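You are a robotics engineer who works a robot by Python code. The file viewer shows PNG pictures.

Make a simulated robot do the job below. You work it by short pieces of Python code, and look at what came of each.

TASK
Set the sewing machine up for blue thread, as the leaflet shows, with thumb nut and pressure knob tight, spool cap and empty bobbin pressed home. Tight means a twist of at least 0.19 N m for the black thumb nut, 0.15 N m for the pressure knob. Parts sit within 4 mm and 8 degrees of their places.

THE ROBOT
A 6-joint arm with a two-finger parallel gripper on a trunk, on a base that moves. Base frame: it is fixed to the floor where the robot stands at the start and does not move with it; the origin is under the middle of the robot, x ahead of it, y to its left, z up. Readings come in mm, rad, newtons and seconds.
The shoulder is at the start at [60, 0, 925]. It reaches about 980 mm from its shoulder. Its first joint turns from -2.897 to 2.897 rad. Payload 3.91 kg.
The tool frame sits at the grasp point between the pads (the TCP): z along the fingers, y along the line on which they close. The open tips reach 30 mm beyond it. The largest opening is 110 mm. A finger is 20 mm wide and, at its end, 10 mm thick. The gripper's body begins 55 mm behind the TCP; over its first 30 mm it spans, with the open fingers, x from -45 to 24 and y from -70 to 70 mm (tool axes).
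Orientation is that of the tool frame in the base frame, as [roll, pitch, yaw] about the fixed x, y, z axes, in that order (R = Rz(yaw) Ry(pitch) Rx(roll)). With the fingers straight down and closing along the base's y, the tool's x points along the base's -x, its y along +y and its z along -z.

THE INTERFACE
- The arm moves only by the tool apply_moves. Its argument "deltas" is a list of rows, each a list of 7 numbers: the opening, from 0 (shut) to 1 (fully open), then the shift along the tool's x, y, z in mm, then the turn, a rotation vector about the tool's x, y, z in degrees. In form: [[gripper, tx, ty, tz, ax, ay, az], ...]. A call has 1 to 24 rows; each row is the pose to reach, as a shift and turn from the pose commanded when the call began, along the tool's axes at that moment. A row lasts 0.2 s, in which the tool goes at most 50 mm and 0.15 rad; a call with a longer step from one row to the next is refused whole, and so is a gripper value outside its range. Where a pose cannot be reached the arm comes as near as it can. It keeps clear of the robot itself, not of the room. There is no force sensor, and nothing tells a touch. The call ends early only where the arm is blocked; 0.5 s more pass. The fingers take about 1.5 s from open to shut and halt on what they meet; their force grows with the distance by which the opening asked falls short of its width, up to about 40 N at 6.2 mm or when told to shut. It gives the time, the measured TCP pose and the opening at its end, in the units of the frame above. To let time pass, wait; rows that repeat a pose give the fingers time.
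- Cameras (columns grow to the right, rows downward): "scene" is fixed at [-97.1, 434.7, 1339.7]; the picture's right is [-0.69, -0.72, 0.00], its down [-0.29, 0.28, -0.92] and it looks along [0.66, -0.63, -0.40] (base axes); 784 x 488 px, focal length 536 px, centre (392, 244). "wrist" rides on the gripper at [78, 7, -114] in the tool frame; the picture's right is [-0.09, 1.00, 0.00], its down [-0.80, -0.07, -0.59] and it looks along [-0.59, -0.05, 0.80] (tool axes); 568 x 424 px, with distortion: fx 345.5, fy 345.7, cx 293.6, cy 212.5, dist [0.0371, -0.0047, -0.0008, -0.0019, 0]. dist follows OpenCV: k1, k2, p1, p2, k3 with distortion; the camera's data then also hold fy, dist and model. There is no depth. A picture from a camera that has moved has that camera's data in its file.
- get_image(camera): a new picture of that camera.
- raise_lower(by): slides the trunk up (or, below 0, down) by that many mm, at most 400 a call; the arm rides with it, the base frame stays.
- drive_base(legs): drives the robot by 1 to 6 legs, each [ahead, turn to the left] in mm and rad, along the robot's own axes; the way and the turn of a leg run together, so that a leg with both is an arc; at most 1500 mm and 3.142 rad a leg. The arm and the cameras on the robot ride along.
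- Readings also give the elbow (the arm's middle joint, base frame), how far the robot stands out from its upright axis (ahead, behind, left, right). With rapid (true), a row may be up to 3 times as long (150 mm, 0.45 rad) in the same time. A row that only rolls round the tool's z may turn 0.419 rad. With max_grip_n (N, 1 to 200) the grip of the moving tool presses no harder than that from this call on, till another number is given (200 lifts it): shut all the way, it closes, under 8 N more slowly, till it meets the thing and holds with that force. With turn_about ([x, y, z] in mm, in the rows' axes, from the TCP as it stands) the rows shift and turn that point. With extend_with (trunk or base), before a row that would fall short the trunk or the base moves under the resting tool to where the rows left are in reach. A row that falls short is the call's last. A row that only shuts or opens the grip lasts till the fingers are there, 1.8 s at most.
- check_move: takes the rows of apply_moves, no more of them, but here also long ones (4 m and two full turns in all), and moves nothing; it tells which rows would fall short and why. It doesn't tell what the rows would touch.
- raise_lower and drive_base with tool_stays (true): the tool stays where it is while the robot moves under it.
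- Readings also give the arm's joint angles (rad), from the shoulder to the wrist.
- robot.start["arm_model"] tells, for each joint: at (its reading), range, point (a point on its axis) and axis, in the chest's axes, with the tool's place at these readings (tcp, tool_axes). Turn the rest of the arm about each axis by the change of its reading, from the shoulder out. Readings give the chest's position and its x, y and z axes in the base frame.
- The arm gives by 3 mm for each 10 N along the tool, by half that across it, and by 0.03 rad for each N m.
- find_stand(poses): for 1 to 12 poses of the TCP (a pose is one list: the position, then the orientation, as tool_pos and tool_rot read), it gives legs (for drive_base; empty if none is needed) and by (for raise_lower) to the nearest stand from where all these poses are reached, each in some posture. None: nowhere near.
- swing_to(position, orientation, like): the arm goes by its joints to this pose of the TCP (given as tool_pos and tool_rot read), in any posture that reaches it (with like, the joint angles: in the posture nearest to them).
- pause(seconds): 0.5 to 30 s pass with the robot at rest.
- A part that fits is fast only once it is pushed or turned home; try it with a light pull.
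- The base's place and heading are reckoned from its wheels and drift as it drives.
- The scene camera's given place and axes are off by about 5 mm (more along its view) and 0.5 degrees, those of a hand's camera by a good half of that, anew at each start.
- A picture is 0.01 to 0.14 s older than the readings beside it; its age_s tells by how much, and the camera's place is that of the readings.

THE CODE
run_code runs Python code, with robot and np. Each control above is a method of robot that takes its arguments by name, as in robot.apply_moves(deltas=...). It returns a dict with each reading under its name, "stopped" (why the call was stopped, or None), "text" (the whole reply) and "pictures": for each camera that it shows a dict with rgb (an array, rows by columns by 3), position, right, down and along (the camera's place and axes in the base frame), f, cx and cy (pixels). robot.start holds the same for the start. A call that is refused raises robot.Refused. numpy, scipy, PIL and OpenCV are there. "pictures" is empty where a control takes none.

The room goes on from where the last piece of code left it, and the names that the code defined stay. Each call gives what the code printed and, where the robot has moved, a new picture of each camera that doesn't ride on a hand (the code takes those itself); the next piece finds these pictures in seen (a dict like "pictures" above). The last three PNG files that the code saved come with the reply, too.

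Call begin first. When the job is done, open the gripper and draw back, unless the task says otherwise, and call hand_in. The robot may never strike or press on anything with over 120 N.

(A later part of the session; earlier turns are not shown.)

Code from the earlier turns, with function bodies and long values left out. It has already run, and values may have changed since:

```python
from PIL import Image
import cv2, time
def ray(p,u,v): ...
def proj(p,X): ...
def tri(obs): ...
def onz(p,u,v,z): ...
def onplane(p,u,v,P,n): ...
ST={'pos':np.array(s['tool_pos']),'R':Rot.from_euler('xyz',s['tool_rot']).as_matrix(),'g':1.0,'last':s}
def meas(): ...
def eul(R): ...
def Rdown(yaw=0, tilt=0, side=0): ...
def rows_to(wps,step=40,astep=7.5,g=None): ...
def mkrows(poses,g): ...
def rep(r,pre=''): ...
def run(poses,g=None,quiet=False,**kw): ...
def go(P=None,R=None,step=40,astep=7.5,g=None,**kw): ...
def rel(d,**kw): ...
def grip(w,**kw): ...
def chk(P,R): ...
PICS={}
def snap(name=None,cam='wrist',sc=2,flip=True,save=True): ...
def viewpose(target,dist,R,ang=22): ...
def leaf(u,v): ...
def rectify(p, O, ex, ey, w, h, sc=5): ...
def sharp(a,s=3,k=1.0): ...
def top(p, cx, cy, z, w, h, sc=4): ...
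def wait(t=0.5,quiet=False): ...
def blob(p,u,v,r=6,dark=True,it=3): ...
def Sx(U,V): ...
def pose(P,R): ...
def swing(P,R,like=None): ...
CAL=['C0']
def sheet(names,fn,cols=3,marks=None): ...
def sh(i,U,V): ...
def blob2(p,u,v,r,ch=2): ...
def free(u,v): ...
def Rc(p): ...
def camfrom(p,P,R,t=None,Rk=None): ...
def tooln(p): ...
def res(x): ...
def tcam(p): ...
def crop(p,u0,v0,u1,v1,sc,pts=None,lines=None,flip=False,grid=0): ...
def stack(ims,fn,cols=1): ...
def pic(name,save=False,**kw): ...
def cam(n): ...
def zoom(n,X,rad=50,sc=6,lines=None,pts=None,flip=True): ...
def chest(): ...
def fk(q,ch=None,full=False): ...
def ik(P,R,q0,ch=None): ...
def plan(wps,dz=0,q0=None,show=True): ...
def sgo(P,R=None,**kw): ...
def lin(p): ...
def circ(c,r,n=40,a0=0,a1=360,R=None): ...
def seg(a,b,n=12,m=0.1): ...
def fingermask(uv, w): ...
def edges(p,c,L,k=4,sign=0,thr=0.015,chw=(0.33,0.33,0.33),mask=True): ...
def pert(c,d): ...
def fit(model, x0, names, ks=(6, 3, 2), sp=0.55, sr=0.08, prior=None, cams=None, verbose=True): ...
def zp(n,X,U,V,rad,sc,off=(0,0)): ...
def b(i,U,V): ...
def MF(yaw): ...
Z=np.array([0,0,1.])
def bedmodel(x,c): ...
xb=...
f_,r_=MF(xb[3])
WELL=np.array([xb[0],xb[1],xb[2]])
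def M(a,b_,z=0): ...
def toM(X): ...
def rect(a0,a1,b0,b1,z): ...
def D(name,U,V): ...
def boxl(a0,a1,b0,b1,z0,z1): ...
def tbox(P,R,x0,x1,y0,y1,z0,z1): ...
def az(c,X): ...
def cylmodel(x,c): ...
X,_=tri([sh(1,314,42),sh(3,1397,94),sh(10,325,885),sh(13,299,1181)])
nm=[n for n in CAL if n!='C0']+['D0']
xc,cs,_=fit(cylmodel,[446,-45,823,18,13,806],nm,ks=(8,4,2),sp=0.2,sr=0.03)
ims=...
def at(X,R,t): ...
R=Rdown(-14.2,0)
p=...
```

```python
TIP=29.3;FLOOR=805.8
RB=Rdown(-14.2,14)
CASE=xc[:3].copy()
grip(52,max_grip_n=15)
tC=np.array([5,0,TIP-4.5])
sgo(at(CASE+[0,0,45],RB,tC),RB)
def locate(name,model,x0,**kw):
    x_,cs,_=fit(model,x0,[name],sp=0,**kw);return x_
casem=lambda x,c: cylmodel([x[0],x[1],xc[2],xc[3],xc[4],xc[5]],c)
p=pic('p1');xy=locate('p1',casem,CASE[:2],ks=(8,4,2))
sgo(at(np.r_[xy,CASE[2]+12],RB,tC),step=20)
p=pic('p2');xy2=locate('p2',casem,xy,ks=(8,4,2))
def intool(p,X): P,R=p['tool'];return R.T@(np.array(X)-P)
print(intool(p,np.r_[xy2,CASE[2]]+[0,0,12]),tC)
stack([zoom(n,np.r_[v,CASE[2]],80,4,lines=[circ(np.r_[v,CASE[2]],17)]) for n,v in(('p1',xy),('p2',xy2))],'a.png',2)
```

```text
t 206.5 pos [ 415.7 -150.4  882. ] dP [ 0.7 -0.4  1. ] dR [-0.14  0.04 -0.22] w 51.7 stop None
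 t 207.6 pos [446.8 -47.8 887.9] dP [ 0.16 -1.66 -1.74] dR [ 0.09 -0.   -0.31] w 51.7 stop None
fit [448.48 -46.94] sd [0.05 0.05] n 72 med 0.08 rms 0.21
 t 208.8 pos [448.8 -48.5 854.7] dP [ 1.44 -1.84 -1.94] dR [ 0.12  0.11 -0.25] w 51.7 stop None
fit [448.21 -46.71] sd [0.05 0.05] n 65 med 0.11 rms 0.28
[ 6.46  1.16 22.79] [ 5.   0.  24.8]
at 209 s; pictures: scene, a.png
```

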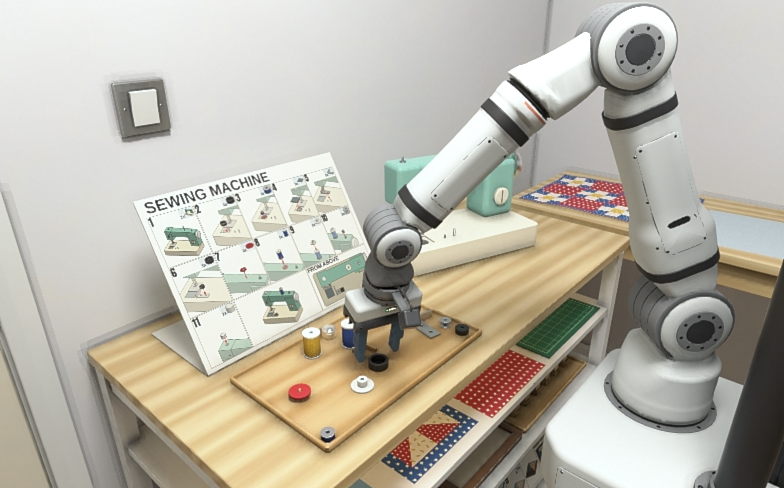

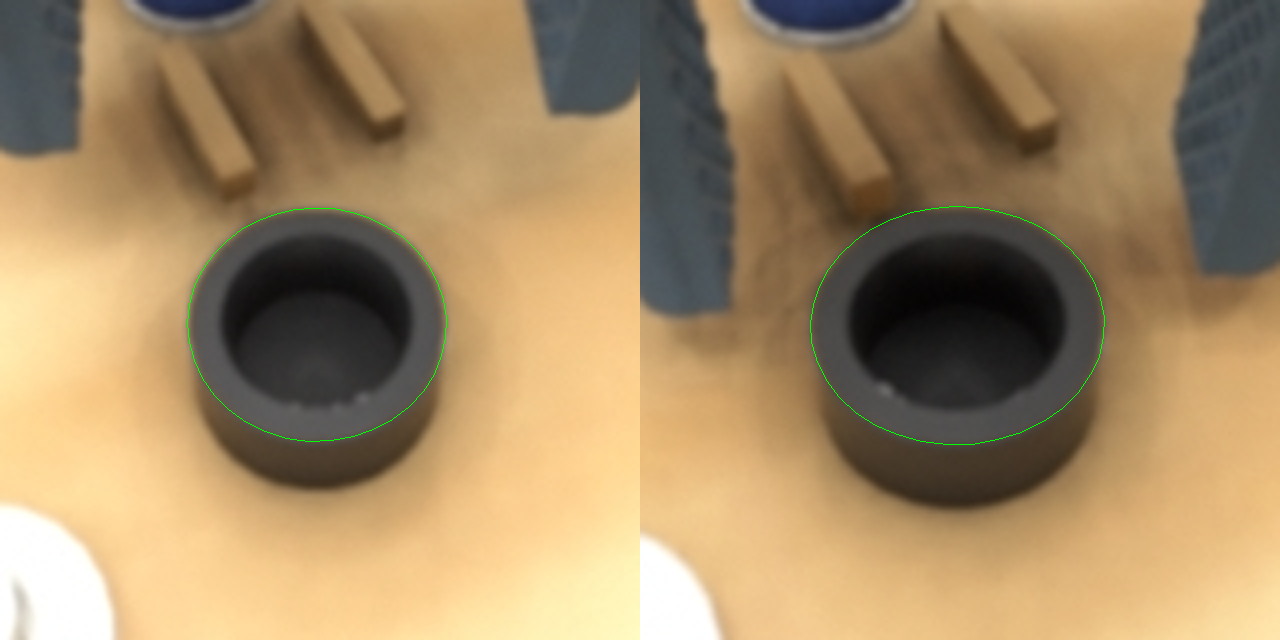

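```python
def fine(P,R=None,tol=0.6,n=4,name='f',gain=0.85,axes=(1,1,1)):
    for i in range(n+1):
        p=pic(name);e_=(np.array(P)-p['tool'][0])*axes
        if np.abs(e_).max()<tol or i==n:break
        rel(e_*gain,quiet=True)
    print('fine err',e_,'iters',i,'cmd-true',ST['pos']-p['tool'][0]);return p
CASE[:2]=xy2
off=ST['pos']-p['tool'][0]
Pg=at(CASE,RB,tC)
go(Pg+off,step=10);p=fine(Pg)
xy=locate('f',casem,CASE[:2],ks=(4,2));print(intool(p,np.r_[xy,CASE[2]]))
grip(0,max_grip_n=15);p=pic('p3')
stack([zoom(n,CASE,80,4,lines=[circ(CASE,17)]) for n in('f','p3')],'a.png',2)
```

```text
t 210.0 pos [446.8 -44.9 846. ] dP [ 1.04  0.06 -0.25] dR [ 0.23  0.08 -0.28] w 51.7 stop None
fine err [0.53 0.26 0.43] iters 3 cmd-true [-1.11  0.8   0.39]
fit [447.71 -46.71] sd [0.05 0.06] n 64 med 0.25 rms 0.29
[ 4.85  0.17 24.4 ]
 t 215.5 pos [445.3 -45.7 845.2] dP [-0.15  0.18  0.59] dR [ 0.09 -0.   -0.25] w 32.9 stop None
at 216 s; pictures: scene, a.png
```

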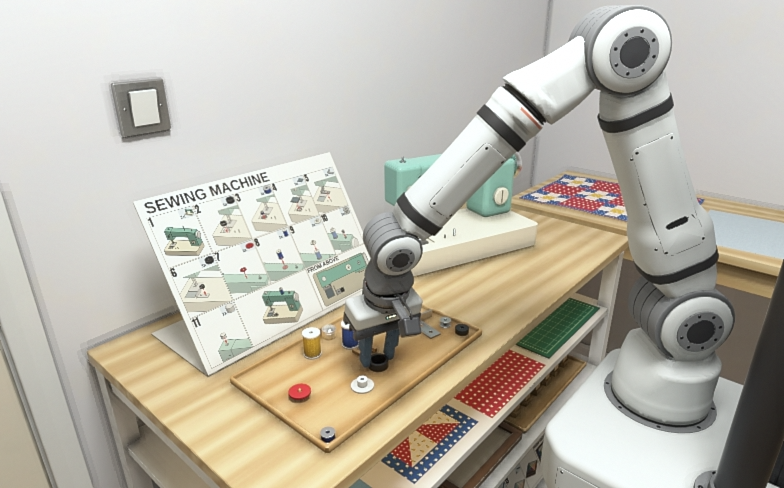

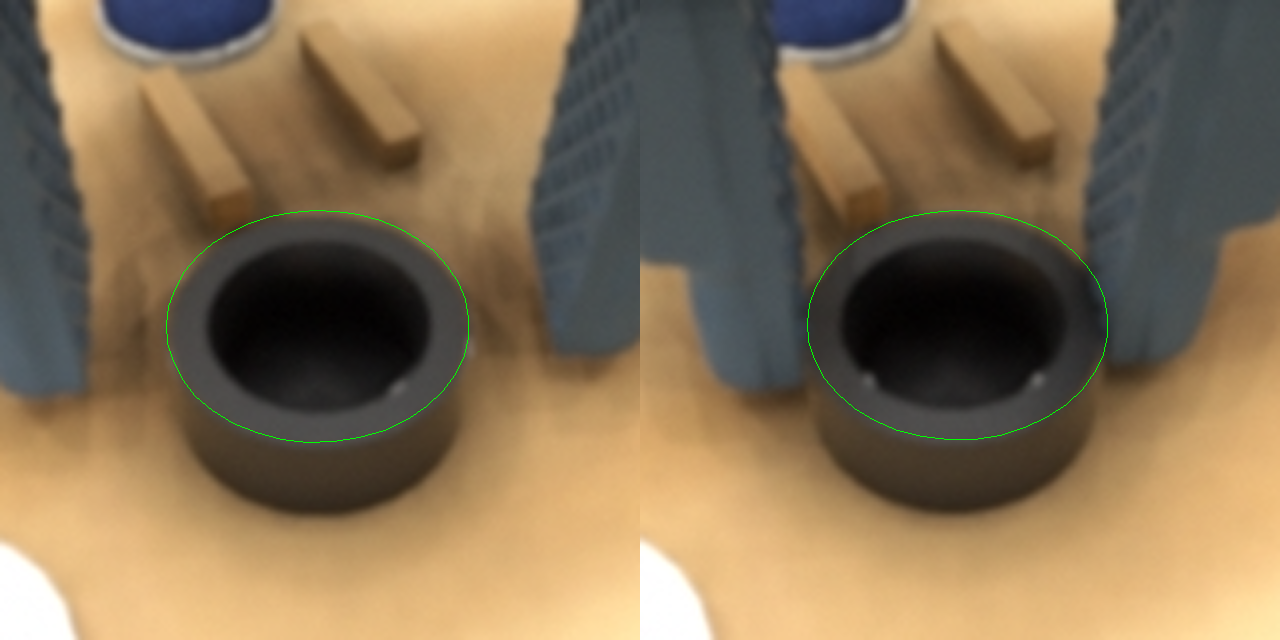

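```python
BOX={'head':(44,120,-33,33,64,166),'arm':(47.5,116,33,300,109,166),'col':(38,126,210,300,0,150),'dial':(34,44,-14,14,92,120),'lever':(31.5,44,17,23,132,144),'bigdial':(28,38,228,280,35,90),'foot':(50,95,-9,9,0,64),'spin':(78,86,177,185,166,228),'wind':(74,90,249,265,166,182),'kstud':(78,86,-4,4,166,180)}
def boxpts(x0,x1,y0,y1,z0,z1,st=5):
    g=np.meshgrid(*[np.linspace(a,b_,max(2,int((b_-a)/st)+1)) for a,b_ in((x0,x1),(y0,y1),(z0,z1))]);X=np.stack([a.ravel() for a in g],1)
    m=np.isclose(X[:,0],x0)|np.isclose(X[:,0],x1)|np.isclose(X[:,1],y0)|np.isclose(X[:,1],y1)|np.isclose(X[:,2],z0)|np.isclose(X[:,2],z1);return X[m]
GB={'body':boxpts(-24,24,-59,59,-102,-55),'side':boxpts(-45,-24,-35,35,-112,-58),'flange':np.concatenate([circ([0,0,z],39,36) for z in range(-170,-99,6)]),'ball':np.concatenate([circ([0,0,z],52,36) for z in range(-250,-169,8)]),'cam':boxpts(36,104,-12,26,-145,-100)}
def clear(P,R,w=40,skip=()):
    G=dict(GB);G['fing']=np.concatenate([boxpts(-11,11,w/2,w/2+18,-70,0),boxpts(-11,11,-w/2-18,-w/2,-70,0),boxpts(-10,10,w/2,w/2+10,0,30),boxpts(-10,10,-w/2-10,-w/2,0,30)])
    best=(1e9,)
    for gn,X in G.items():
        W=X@R.T+P-WELL;Xm=np.stack([W@f_,W@r_,W[:,2]],1)
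        for bn,b_ in BOX.items():
            if bn in skip:continue
            lo=np.array(b_[0::2]);hi=np.array(b_[1::2]);d=np.maximum(lo-Xm,Xm-hi)
            dist=np.linalg.norm(np.maximum(d,0),axis=1)+np.minimum(d.max(1),0)
            if dist.min()<best[0]:best=(round(float(dist.min()),1),gn,bn)
    return best
for dz in (5,20,40,70):print(dz,clear(at(M(0,0,dz),RB,tC),RB))
rel([0,0,20],step=10);rel([0,0,70]);p=pic('h1')
UP_T=RB.T@Z
def handcyl(x,c,Rg=None):
    # x: top centre in tool frame, c: camera in tool frame; returns model in the tool frame
    Rl=RB.T
    cw=dict(c);cw['position']=RB@c['position']
    out=cylmodel([*(RB@x[:3])[:2],(RB@x[:3])[2],xc[3],xc[4],(RB@x[:3])[2]-(xc[2]-xc[5])],cw)
    return [(L@RB,o) for L,o in out]
th,_,_=fit(handcyl,tC,['h1'],sp=0,cams=[tcam(p)],ks=(5,3,2),prior=[3,3,0.7])
c=tcam(p);zoom(c,th,80,5,lines=[L for L,o in handcyl(th,c)]).save('a.png')
```

```text
5 (5.5, 'side', 'dial')
20 (5.5, 'side', 'dial')
40 (3.0, 'side', 'lever')
70 (15.5, 'side', 'head')
 t 216.9 pos [446.1 -48.  865. ] dP [ 0.65 -2.12  0.39] dR [ 0.05  0.07 -0.09] w 32.4 stop None
 t 217.8 pos [445.8 -45.2 933.9] dP [ 0.35  0.68 -0.71] dR [ 0.21  0.03 -0.05] w 32.4 stop None
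fit [ 3.96 -0.21 25.66] sd [0.15 0.07 0.32] n 62 med 0.13 rms 0.42
at 218 s; pictures: scene, a.png
```

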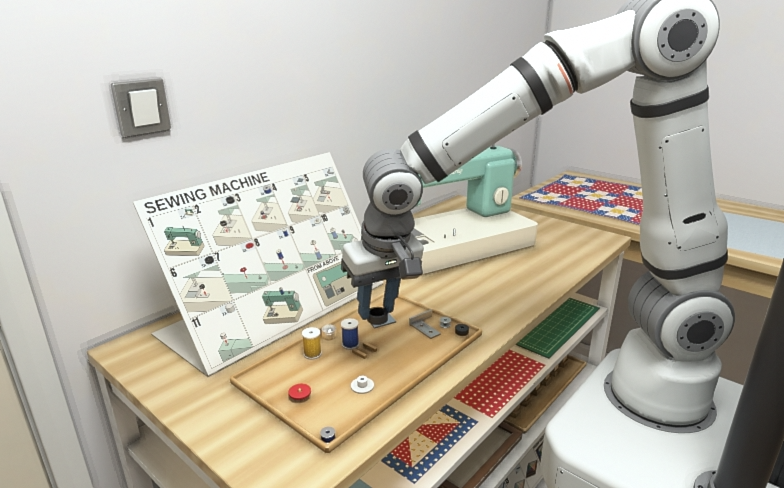

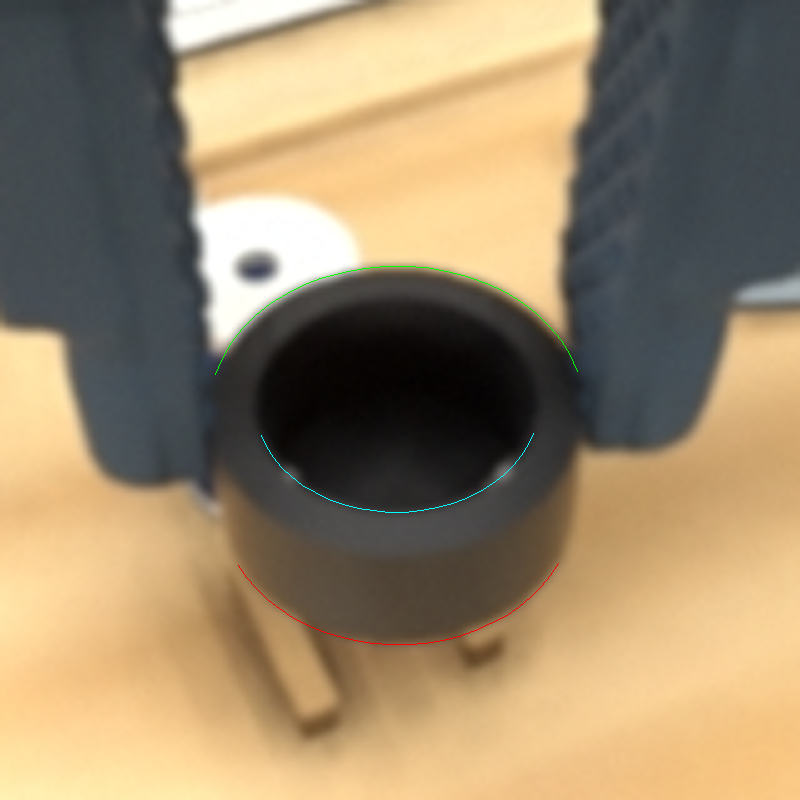

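```python
tC=np.array([4.5,-0.1,24.8])
sgo(at(M(-70,0,70),RB,tC),RB)
sgo(at(M(-12,0,45),RB,tC),RB,step=20)
HELD=[None]
_fm=fingermask
def fingermask(uv,w):
    ok=_fm(uv,w)
    if HELD[0] is not None:
        h=cv2.convexHull(proj(tcam(PICS['G0']),HELD[0]).astype('f4'))
        ok&=np.array([cv2.pointPolygonTest(h,(float(u),float(v)),True)<-4 for u,v in uv])
    return ok
def heldcyl(t,r,h,Rg): return np.concatenate([circ(t,r,R=Rg.T),circ(t-Rg.T@Z*h,r,R=Rg.T)])
HELD[0]=heldcyl(tC,17.3,14,RB)
def bedloc(name,well=True,ks=(5,3,2),extra=None):
    def m(x,c):
        o=bedmodel(xb,c)
        if not well:o=o[1:]
        if extra:o=o+extra(c)
        return [(L+x,op) for L,op in o]
    x_,_,_=fit(m,[0,0,0],[name],sp=0,ks=ks,prior=[2,2,0.6]);return x_
def bedlines(d): return [circ([xb[0],xb[1],xb[4]],xb[5])+d,rect(-23.5,23.5,-25.5,25.5,0)+d,rect(xb[6],xb[7],-xb[8],xb[8],0)+d]
p=pic('w1');d=bedloc('w1');zoom('w1',WELL+[0,0,10],100,4,lines=bedlines(d)).save('a.png')
```

```text
t 220.7 pos [ 610.4 -363.8  954.4] dP [-0.86 -0.73  0.68] dR [ 0.1  -0.18 -0.06] w 32.4 stop None
 t 222.2 pos [ 669.  -378.3  928.9] dP [ 1.52 -0.97  0.18] dR [-0.04 -0.03 -0.11] w 32.4 stop None
fit [0.32 0.26 0.36] sd [0.21 0.11 0.34] n 33 med 0.12 rms 0.44
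at 223 s; pictures: scene, a.png
```

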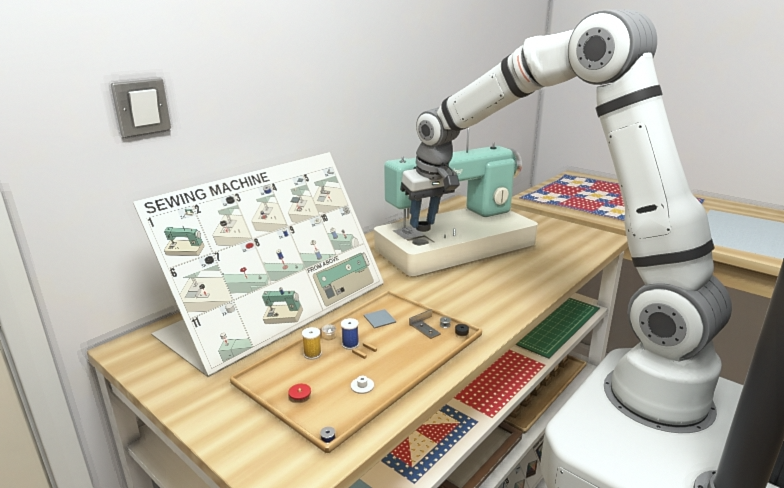

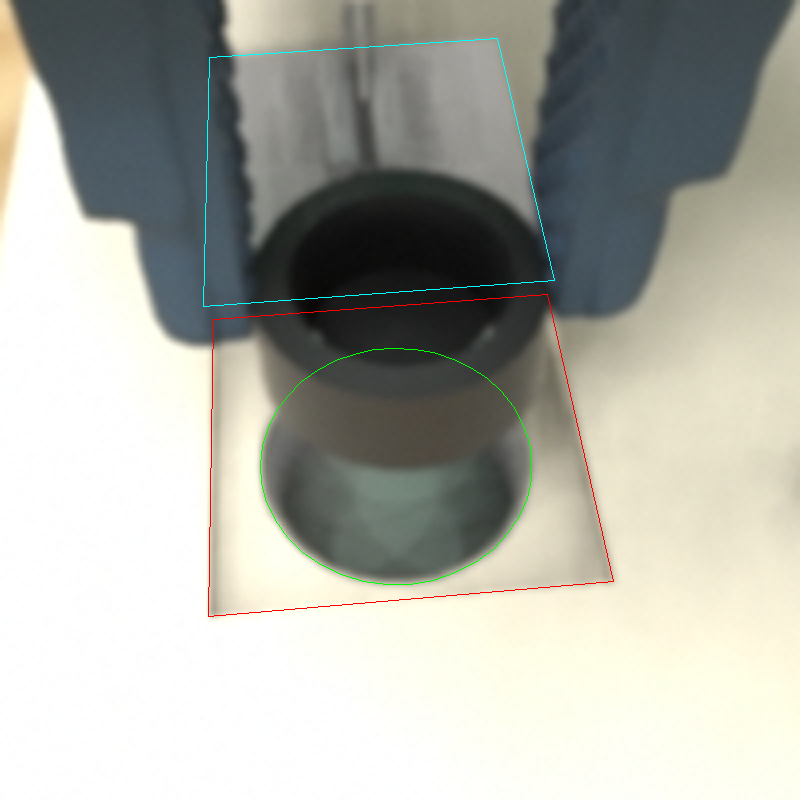

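```python
def servo(X,t,R,locf,name='sv',tol=0.5,n=4,zc=True,gain=0.85,verbose=True):
    # bring tool point t to X (in the model frame); locf gives the apparent shift of the model
    for i in range(n+1):
        p=pic(name);d=locf(name);P,Rr=p['tool'];e_=np.array(X)+d-(P+Rr@t)
        if verbose:print('  err',e_)
        if (np.abs(e_[:2]).max()<tol and abs(e_[2])<2*tol) or i==n:break
        if not zc:e_[2]=0
        rel(e_*gain,quiet=True)
    return p,d,e_
sgo(at(M(0,0,22),RB,tC),step=10)
p,d,e_=servo(M(0,0,22),tC,RB,bedloc)
sgo(ST['pos']+[0,0,-9],step=5);p=pic('w2');d=bedloc('w2',ks=(3,2));print(toM(p['tool'][0]+p['tool'][1]@tC-d))
stack([zoom(n,WELL+[0,0,10],80,4,lines=bedlines(d)) for n in('sv','w2')],'a.png',2)
```

```text
t 223.8 pos [ 679.9 -381.4  904.8] dP [ 0.78 -1.12 -0.92] dR [-0.02  0.26 -0.12] w 32.4 stop None
fit [-0.69 -0.08  0.08] sd [0.2  0.1  0.32] n 30 med 0.23 rms 0.37
  err [-1.12  0.94  0.61]
fit [0.02 0.77 0.2 ] sd [0.2  0.1  0.31] n 31 med 0.17 rms 0.38
  err [ 0.62  0.02 -0.05]
fit [0.19 2.1  0.79] sd [0.22 0.1  0.33] n 31 med 0.2 rms 0.56
  err [ 0.04 -0.03  0.63]
 t 227.8 pos [ 678.2 -380.2  896.5] dP [-0.5  -0.74 -0.7 ] dR [ 0.02  0.19 -0.05] w 32.4 stop None
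fit [-0.58  0.77  0.61] sd [0.37 0.19 0.65] n 21 med 0.32 rms 0.42
[ 0.16 -0.01 12.63]
at 228 s; pictures: scene, a.png
```

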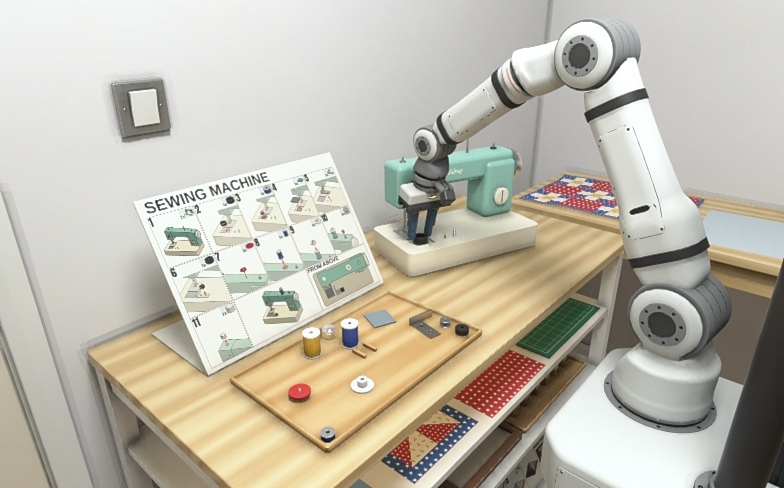

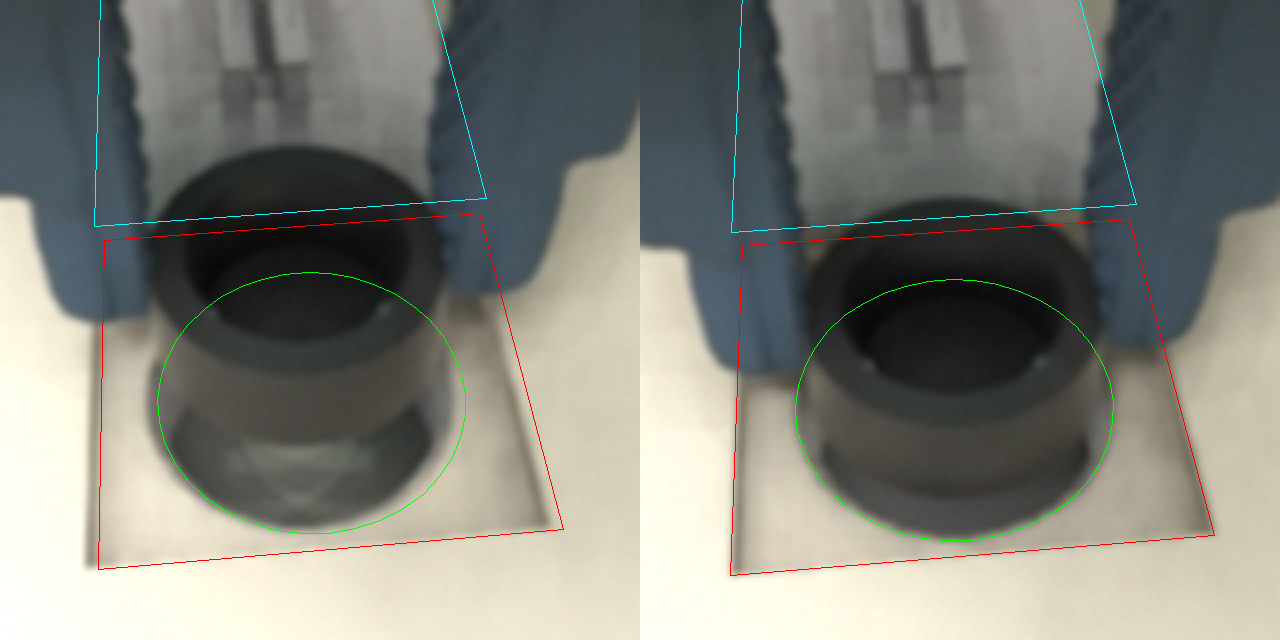

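```python
sgo(ST['pos']+[0,0,-6.5],step=3);p=pic('w3');d=bedloc('w3',ks=(3,2));print(toM(p['tool'][0]+p['tool'][1]@tC-d))
zoom('w3',WELL+[0,0,5],70,5,lines=bedlines(d)).save('a.png')
```

```text
t 229.5 pos [ 677.9 -379.5  890.3] dP [-0.8  -0.04 -0.4 ] dR [-0.09  0.22 -0.08] w 32.4 stop None
fit [-0.34 -0.25 -0.02] sd [0.63 0.44 0.58] n 4 med 0.03 rms 0.04
[-0.07 -1.26  6.72]
at 230 s; pictures: scene, a.png
```

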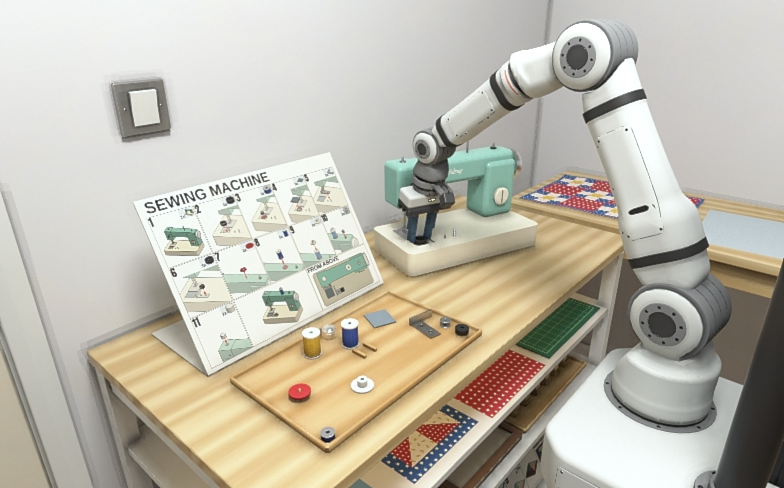

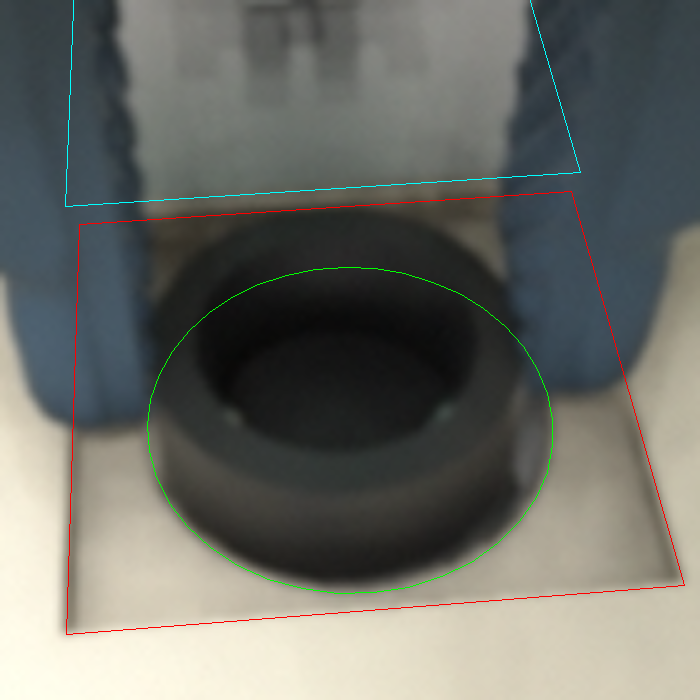

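```python
rel(r_*0.8-Z*0.8);grip(39);HELD[0]=None;p=pic('w4')
rel([0,0,8],step=8);sgo(ST['pos']-f_*25+Z*22,step=15);grip(60);p=pic('w5');d=bedloc('w5',well=False)
stack([zoom(n,WELL,70,5) for n in('w4','w5')],'a.png',2)
```

```text
t 230.8 pos [ 678.2 -379.4  888.6] dP [-0.3   0.84 -1.3 ] dR [-0.05  0.39 -0.14] w 32.4 stop None
 t 231.3 pos [ 678.2 -379.6  888.6] dP [-0.3   0.64 -1.3 ] dR [-0.05  0.39  0.04] w 38.2 stop None
 t 232.6 pos [ 678.6 -379.8  898.8] dP [0.1  0.44 0.9 ] dR [-0.05  0.39  0.04] w 38.4 stop None
 t 233.6 pos [ 653.9 -372.9  919.9] dP [-0.37  1.19  0.  ] dR [0.06 0.12 0.02] w 38.4 stop None
 t 234.3 pos [ 654.1 -373.   920.3] dP [-0.17  1.09  0.4 ] dR [-0.01  0.32 -0.01] w 59.3 stop None
fit [0.08 0.89 0.05] sd [0.59 0.14 0.49] n 24 med 0.06 rms 0.26
at 235 s; pictures: scene, a.png
```

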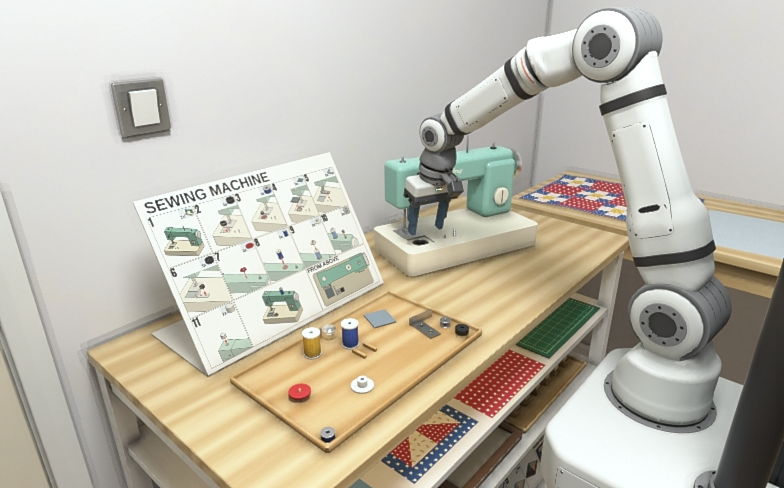

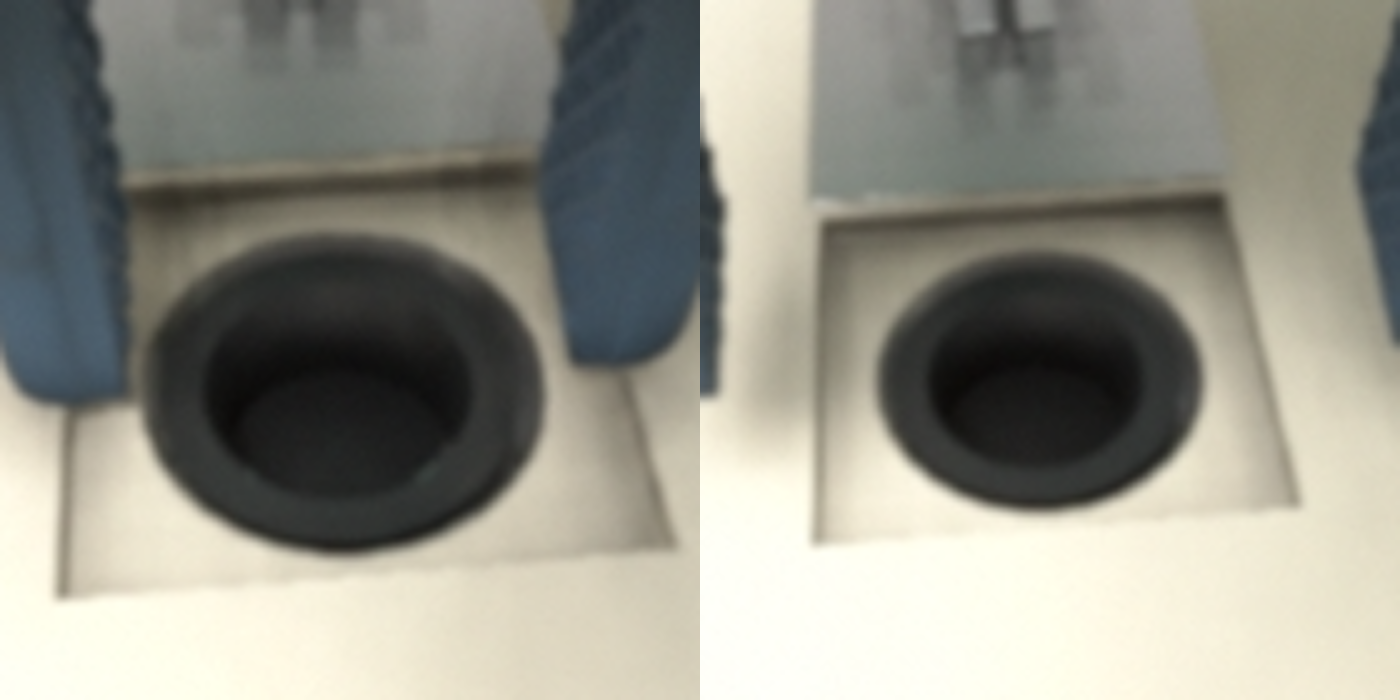

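```python
sgo(ST['pos']-f_*30+Z*30);grip(110)
nm=[]
for i,(yw,tl,d_) in enumerate([(-14,14,225),(25,18,240),(-55,18,245)]):
    R=Rdown(yw,tl);P=viewpose(M(-8,0,0),d_,R,ang=17);print(clear(P,R,110))
    if clear(P,R,110)[0]<10: P=P-f_*20;print(clear(P,R,110))
    sgo(P,R);n='K%d'%i;pic(n);d=bedloc(n);PICS[n]['cam']['position']=PICS[n]['cam']['position']-d;nm.append(n)
def inm(x,c): return [(circ(x[:3],x[3],40),{'thr':0.002})]
xi,cs,_=fit(inm,[WELL[0],WELL[1],853,12.7],nm,sp=0,ks=(4,2,2));print(toM(xi[:3]))
stack([zoom(n,WELL,45,6,lines=[circ(xi[:3],xi[3]),circ(xi[:3],17)]) for n in nm],'a.png',3)
```

```text
t 235.7 pos [ 624.9 -366.5  947.3] dP [-0.29  0.22 -2.6 ] dR [-0.01  0.08  0.01] w 59.3 stop None
 t 236.6 pos [ 625.1 -366.4  947.4] dP [-0.09  0.32 -2.5 ] dR [-0.07  0.1  -0.12] w 109.1 stop None
(33.0, 'side', 'lever')
 t 237.3 pos [ 660.1 -374.4  959.7] dP [-0.51  1.6   0.01] dR [-0.04  0.21 -0.32] w 109.1 stop None
fit [-0.44  1.08  0.05] sd [0.2  0.08 0.3 ] n 80 med 0.13 rms 0.37
(23.2, 'fing', 'arm')
 t 239.4 pos [ 647.4 -389.1  970.9] dP [0.17 1.46 0.05] dR [-0.05  0.18 -0.03] w 109.1 stop None
fit [0.07 1.14 0.23] sd [0.22 0.08 0.29] n 85 med 0.08 rms 0.14
(30.2, 'fing', 'head')
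 t 242.4 pos [ 654.9 -352.2  973.6] dP [-0.46  0.92 -1.34] dR [-0.2  0.1 -0.1] w 109.1 stop None
fit [-1.01  0.26 -0.39] sd [0.17 0.24 0.37] n 79 med 0.25 rms 0.32
fit [ 680.74 -380.17  853.4    12.56] sd [0.09 0.06 0.15 0.04] n 108 med 0.18 rms 0.45
[-0.09 -0.6  -5.17]
at 243 s; pictures: scene, a.png
```

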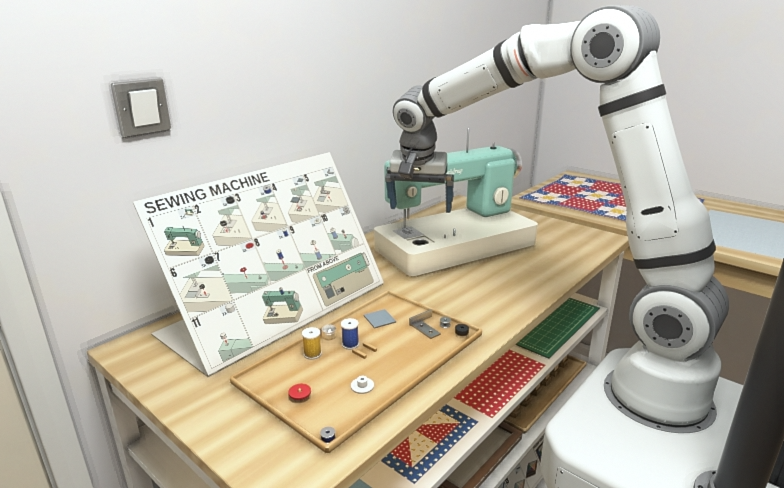

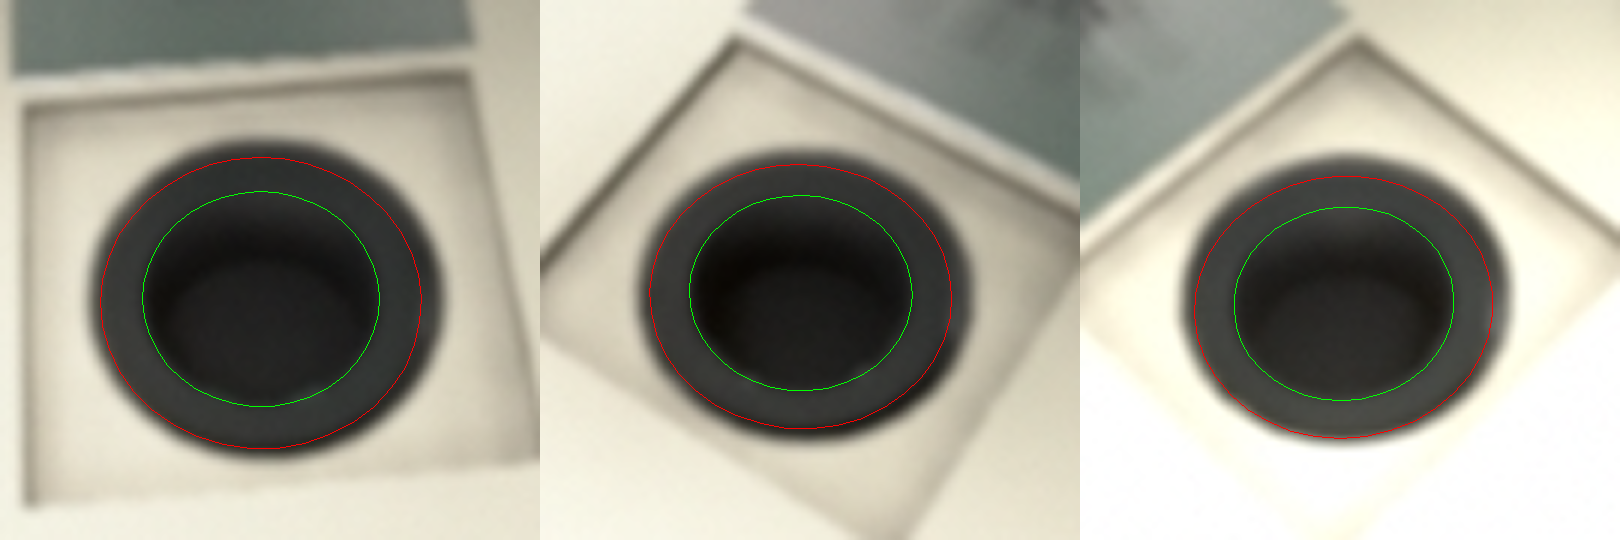

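```python
sgo([520,-250,980],Rdown(0,10))
BB=np.array([375,110,816.]);nm=[]
for i,(yw,tl,d_) in enumerate([(50,0,215),(5,15,215),(95,15,215),(140,10,225)]):
    R=Rdown(yw,tl);P=viewpose(BB,d_,R,ang=19)
    if i==0: sgo([P[0],P[1],950],R)
    sgo(P,R);n='BB%d'%i;pic(n);nm.append(n);print(ST['last']['joint angles'])
stack([zoom(n,BB,60,5,flip=False) for n in nm],'b.png',2)
```

```text
t 244.9 pos [ 519.2 -249.4  981.2] dP [-0.8  0.6  1.2] dR [ 0.15 -0.14  0.29] w 109.1 stop None
 t 247.4 pos [381.4 117.  949.1] dP [ 0.83  1.22 -0.9 ] dR [-0.07  0.01 -0.12] w 109.1 stop None
 t 248.2 pos [380.8 116.3 905.5] dP [0.23 0.52 0.21] dR [ 0.14  0.08 -0.18] w 109.1 stop None
[-0.967, 0.445, 0.0, 1.665, 0.002, 1.03, 0.199]
 t 250.5 pos [360.  108.9 905.4] dP [0.27 0.79 1.08] dR [ 0.16 -0.23 -0.17] w 109.1 stop None
[-1.086, 0.36, 0.0, 1.824, -0.311, 0.859, 1.293]
 t 253.8 pos [376.6  93.4 904.3] dP [-0.29 -1.33 -0.02] dR [ 0.3  -0.01  0.08] w 109.1 stop None
[-0.888, 0.316, 0.0, 1.894, 0.243, 0.737, -0.831]
 t 256.1 pos [385.1 102.5 912.7] dP [ 0.39  0.32 -1.37] dR [-0.17  0.11  0.04] w 109.1 stop None
[-0.881, 0.408, 0.0, 1.71, 0.206, 1.018, -1.566]
at 257 s; pictures: scene, b.png
```

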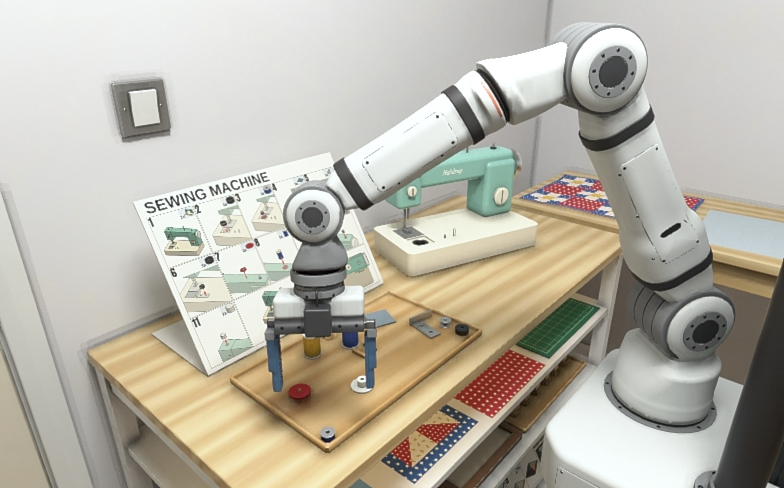

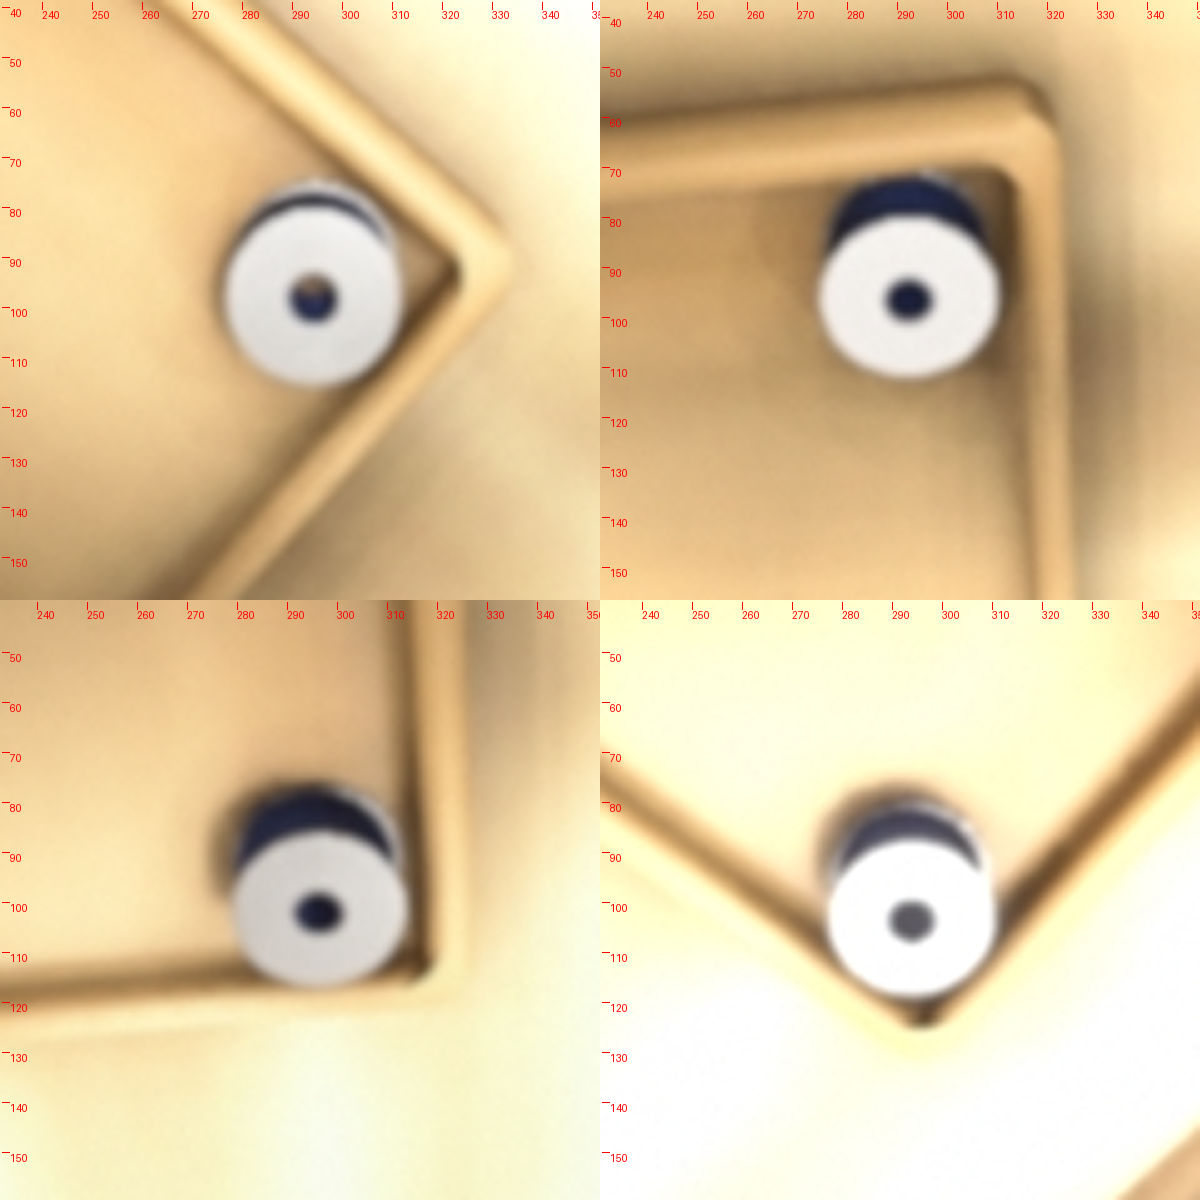

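```python
X,e_=tri([(cam('BB0'),294.3,98),(cam('BB1'),292.3,96.5),(cam('BB2'),296.3,102),(cam('BB3'),293.8,103.7)]);print(X,e_)
def discm(x,c): return [(circ(x[:3],x[3],40),{}),(circ(x[:3],x[4],20),{'k':2})]
xbb,cs,_=fit(discm,[*X,10.3,3],nm,ks=(3,2,2))
for n,c in zip(nm,cs):PICS[n]['cam2']=c
print('inner top corner',tri([(cs[0],325,94),(cs[1],314,69.5),(cs[2],320,115.5),(cs[3],295.5,126.5)]))
print('outer top corner',tri([(cs[0],336,91),(cs[1],323,60),(cs[2],327,120),(cs[3],296,133)]))
tx,ty=np.array([np.cos(np.radians(4.9)),np.sin(np.radians(4.9)),0]),np.array([-np.sin(np.radians(4.9)),np.cos(np.radians(4.9)),0])
def rim(d1,d2,z):
    c0=np.r_[xbb[:2],z]-tx*d1+ty*d2;return np.array([c0+tx*50,c0,c0-ty*50])
stack([zoom(c,xbb[:3],45,7,lines=[circ(xbb[:3],xbb[3]),circ(np.r_[xbb[:2],806],xbb[3]),rim(13.5,13.5,806),rim(13.5,13.5,812),rim(19,19,812)],flip=False) for c in cs],'a.png',2)
```

```text
[373.42 110.38 816.94] [0.9, 0.5, 0.2, 0.6]
fit [373.44 110.49 816.91  10.17   2.95] sd [0.34 0.41 0.81 0.05 0.04] n 236 med 0.09 rms 0.23
inner top corner (array([359.09, 122.71, 813.12]), [1.0, 0.3, 1.1, 0.5])
outer top corner (array([354.15, 127.1 , 811.39]), [1.3, 0.9, 1.2, 0.8])
at 257 s; pictures: a.png
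```

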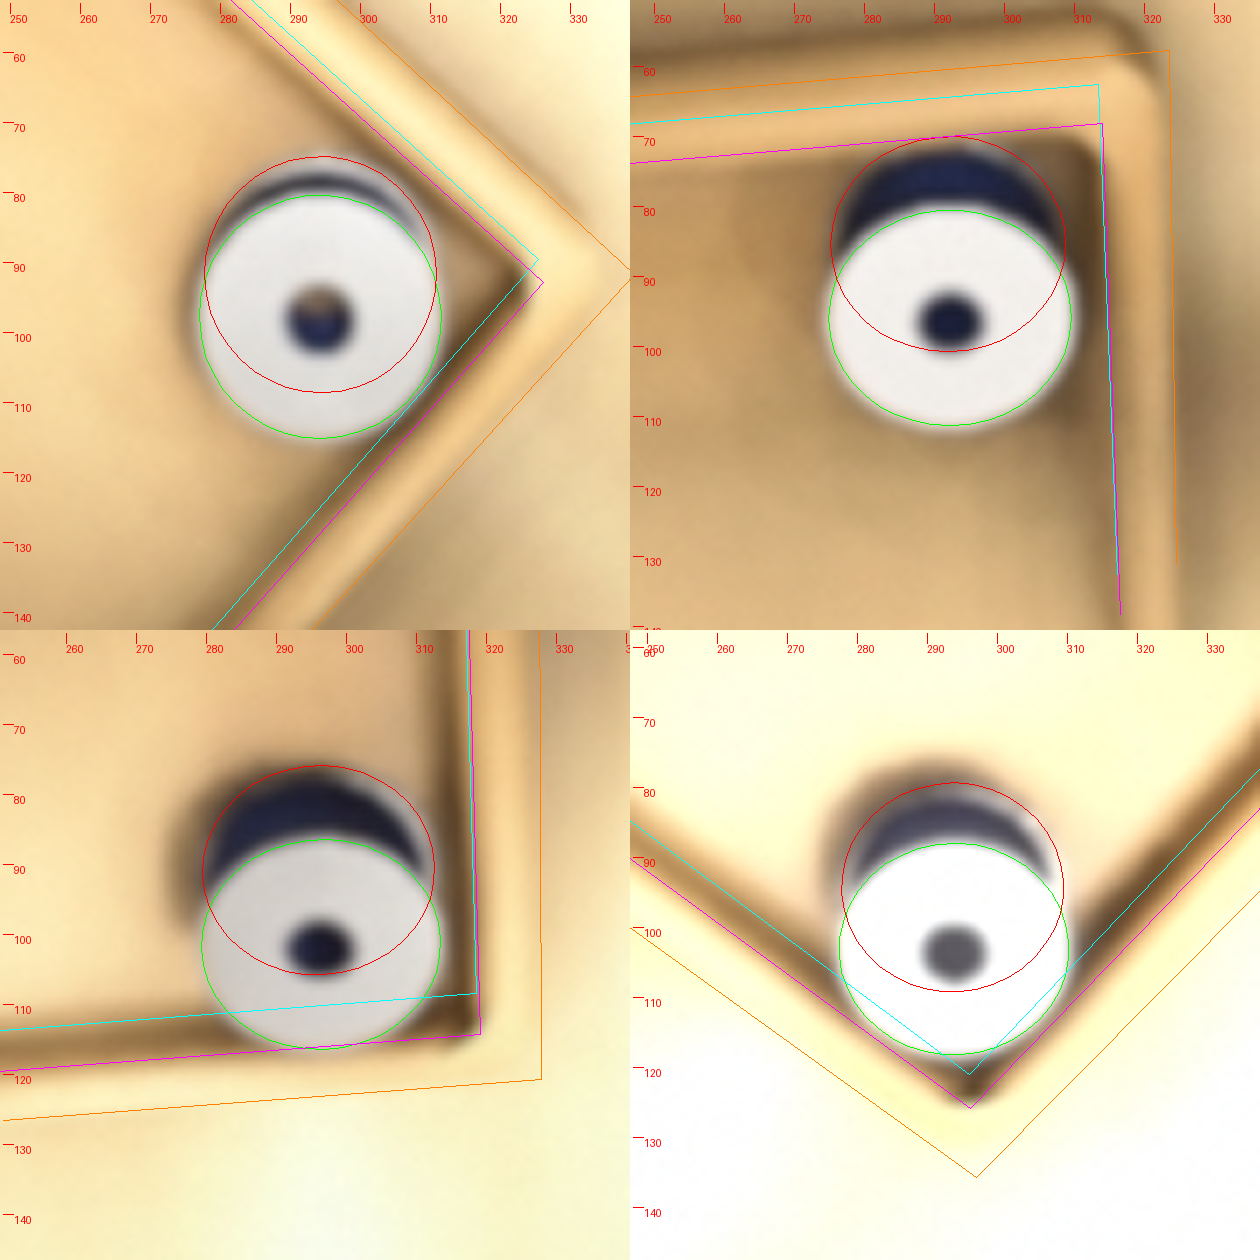

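```python
BBT=xbb[:3].copy()
R=Rdown(140,14);tB=np.array([5,0,TIP-3.3])
grip(28,max_grip_n=12)
sgo(at(BBT+[0,0,25],R,tB),R,step=25)
def discloc(X0,r,rh=None,ks=(5,3,2)):
    def f(name):
        m=lambda x,c:[(circ(X0+x,r,40),{})]+([(circ(X0+x,rh,20),{'k':3})] if rh else [])
        x_,_,_=fit(m,[0,0,0],[name],sp=0,ks=ks,prior=[2,2,0.5],verbose=False);return x_
    return f
lf=discloc(BBT,xbb[3],xbb[4])
sgo(at(BBT+[0,0,8],R,tB),R,step=10)
p,d,e_=servo(BBT+[0,0,8],tB,R,lf);print(d)
rel([0,0,-8+e_[2]],step=4);p=pic('p2');d=lf('p2');print(d,intool(p,BBT+d),tB)
stack([zoom(n,BBT,60,5,lines=[circ(BBT+d,10.2)]) for n in('sv','p2')],'a.png',2)
```

```text
t 262.2 pos [385.3 102.7 912.7] dP [ 0.59  0.52 -1.37] dR [-0.   -0.04 -0.23] w 28.9 stop None
 t 263.1 pos [375.7 108.  866.4] dP [ 1.15 -1.56 -1.94] dR [ 0.09 -0.03 -0.13] w 28.9 stop None
 t 263.9 pos [372.8 110.1 849.8] dP [-1.75  0.54 -1.54] dR [ 0.21 -0.06 -0.16] w 28.9 stop None
  err [-0.17  0.84  0.25]
  err [-0.16 -0.64 -0.54]
  err [-0.18  0.34 -0.37]
[-1.41  0.09 -0.12]
 t 267.2 pos [373.9 108.8 843.7] dP [-0.37 -0.94  0.97] dR [ 0.13  0.02 -0.13] w 29.0 stop None
[-1.08  0.3  -0.46] [ 4.24 -0.71 27.72] [ 5.  0. 26.]
at 268 s; pictures: scene, a.png
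```

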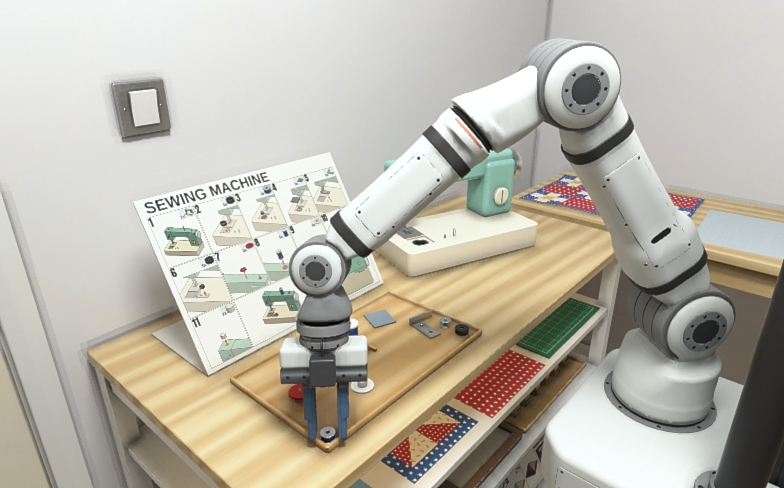

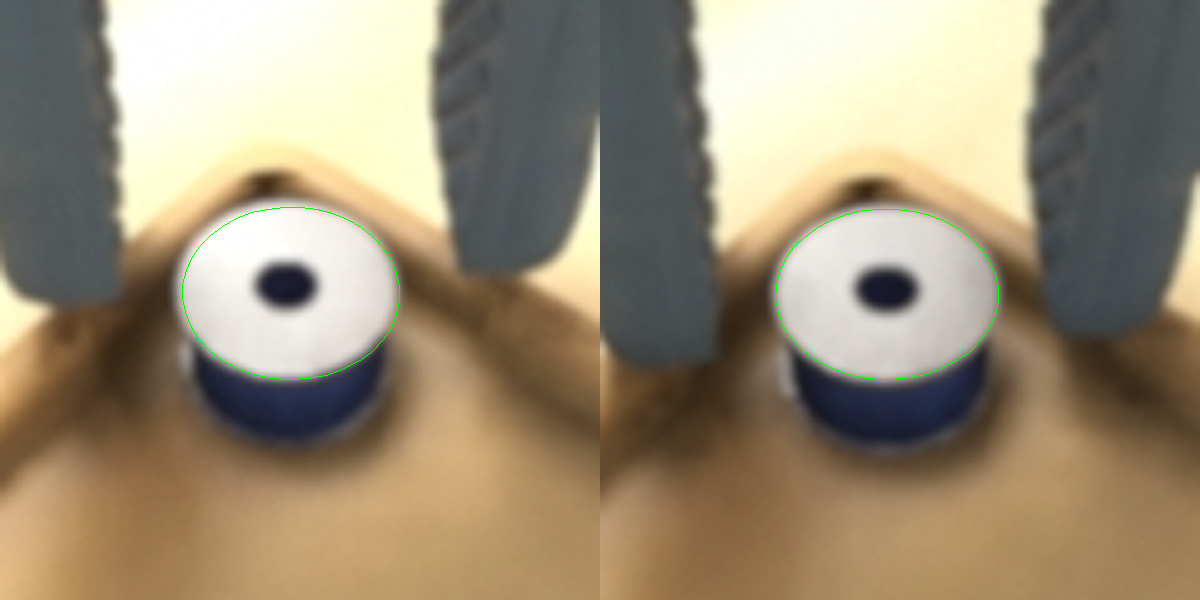

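```python
rel([0,0,-1.6]);p=pic('p2');d=lf('p2');print(d,intool(p,BBT+d),p['tool'][0]-ST['pos'])
zoom('p2',BBT,60,5,lines=[circ(BBT+d,10.2)]).save('a.png')
```

```text
t 268.1 pos [373.9 108.8 843.7] dP [-0.37 -0.94  2.57] dR [ 0.13  0.02 -0.13] w 29.1 stop None
[-1.04  0.37 -0.48] [ 4.22 -0.74 27.72] [-0.34 -1.16  3.21]
at 269 s; pictures: scene, a.png
```

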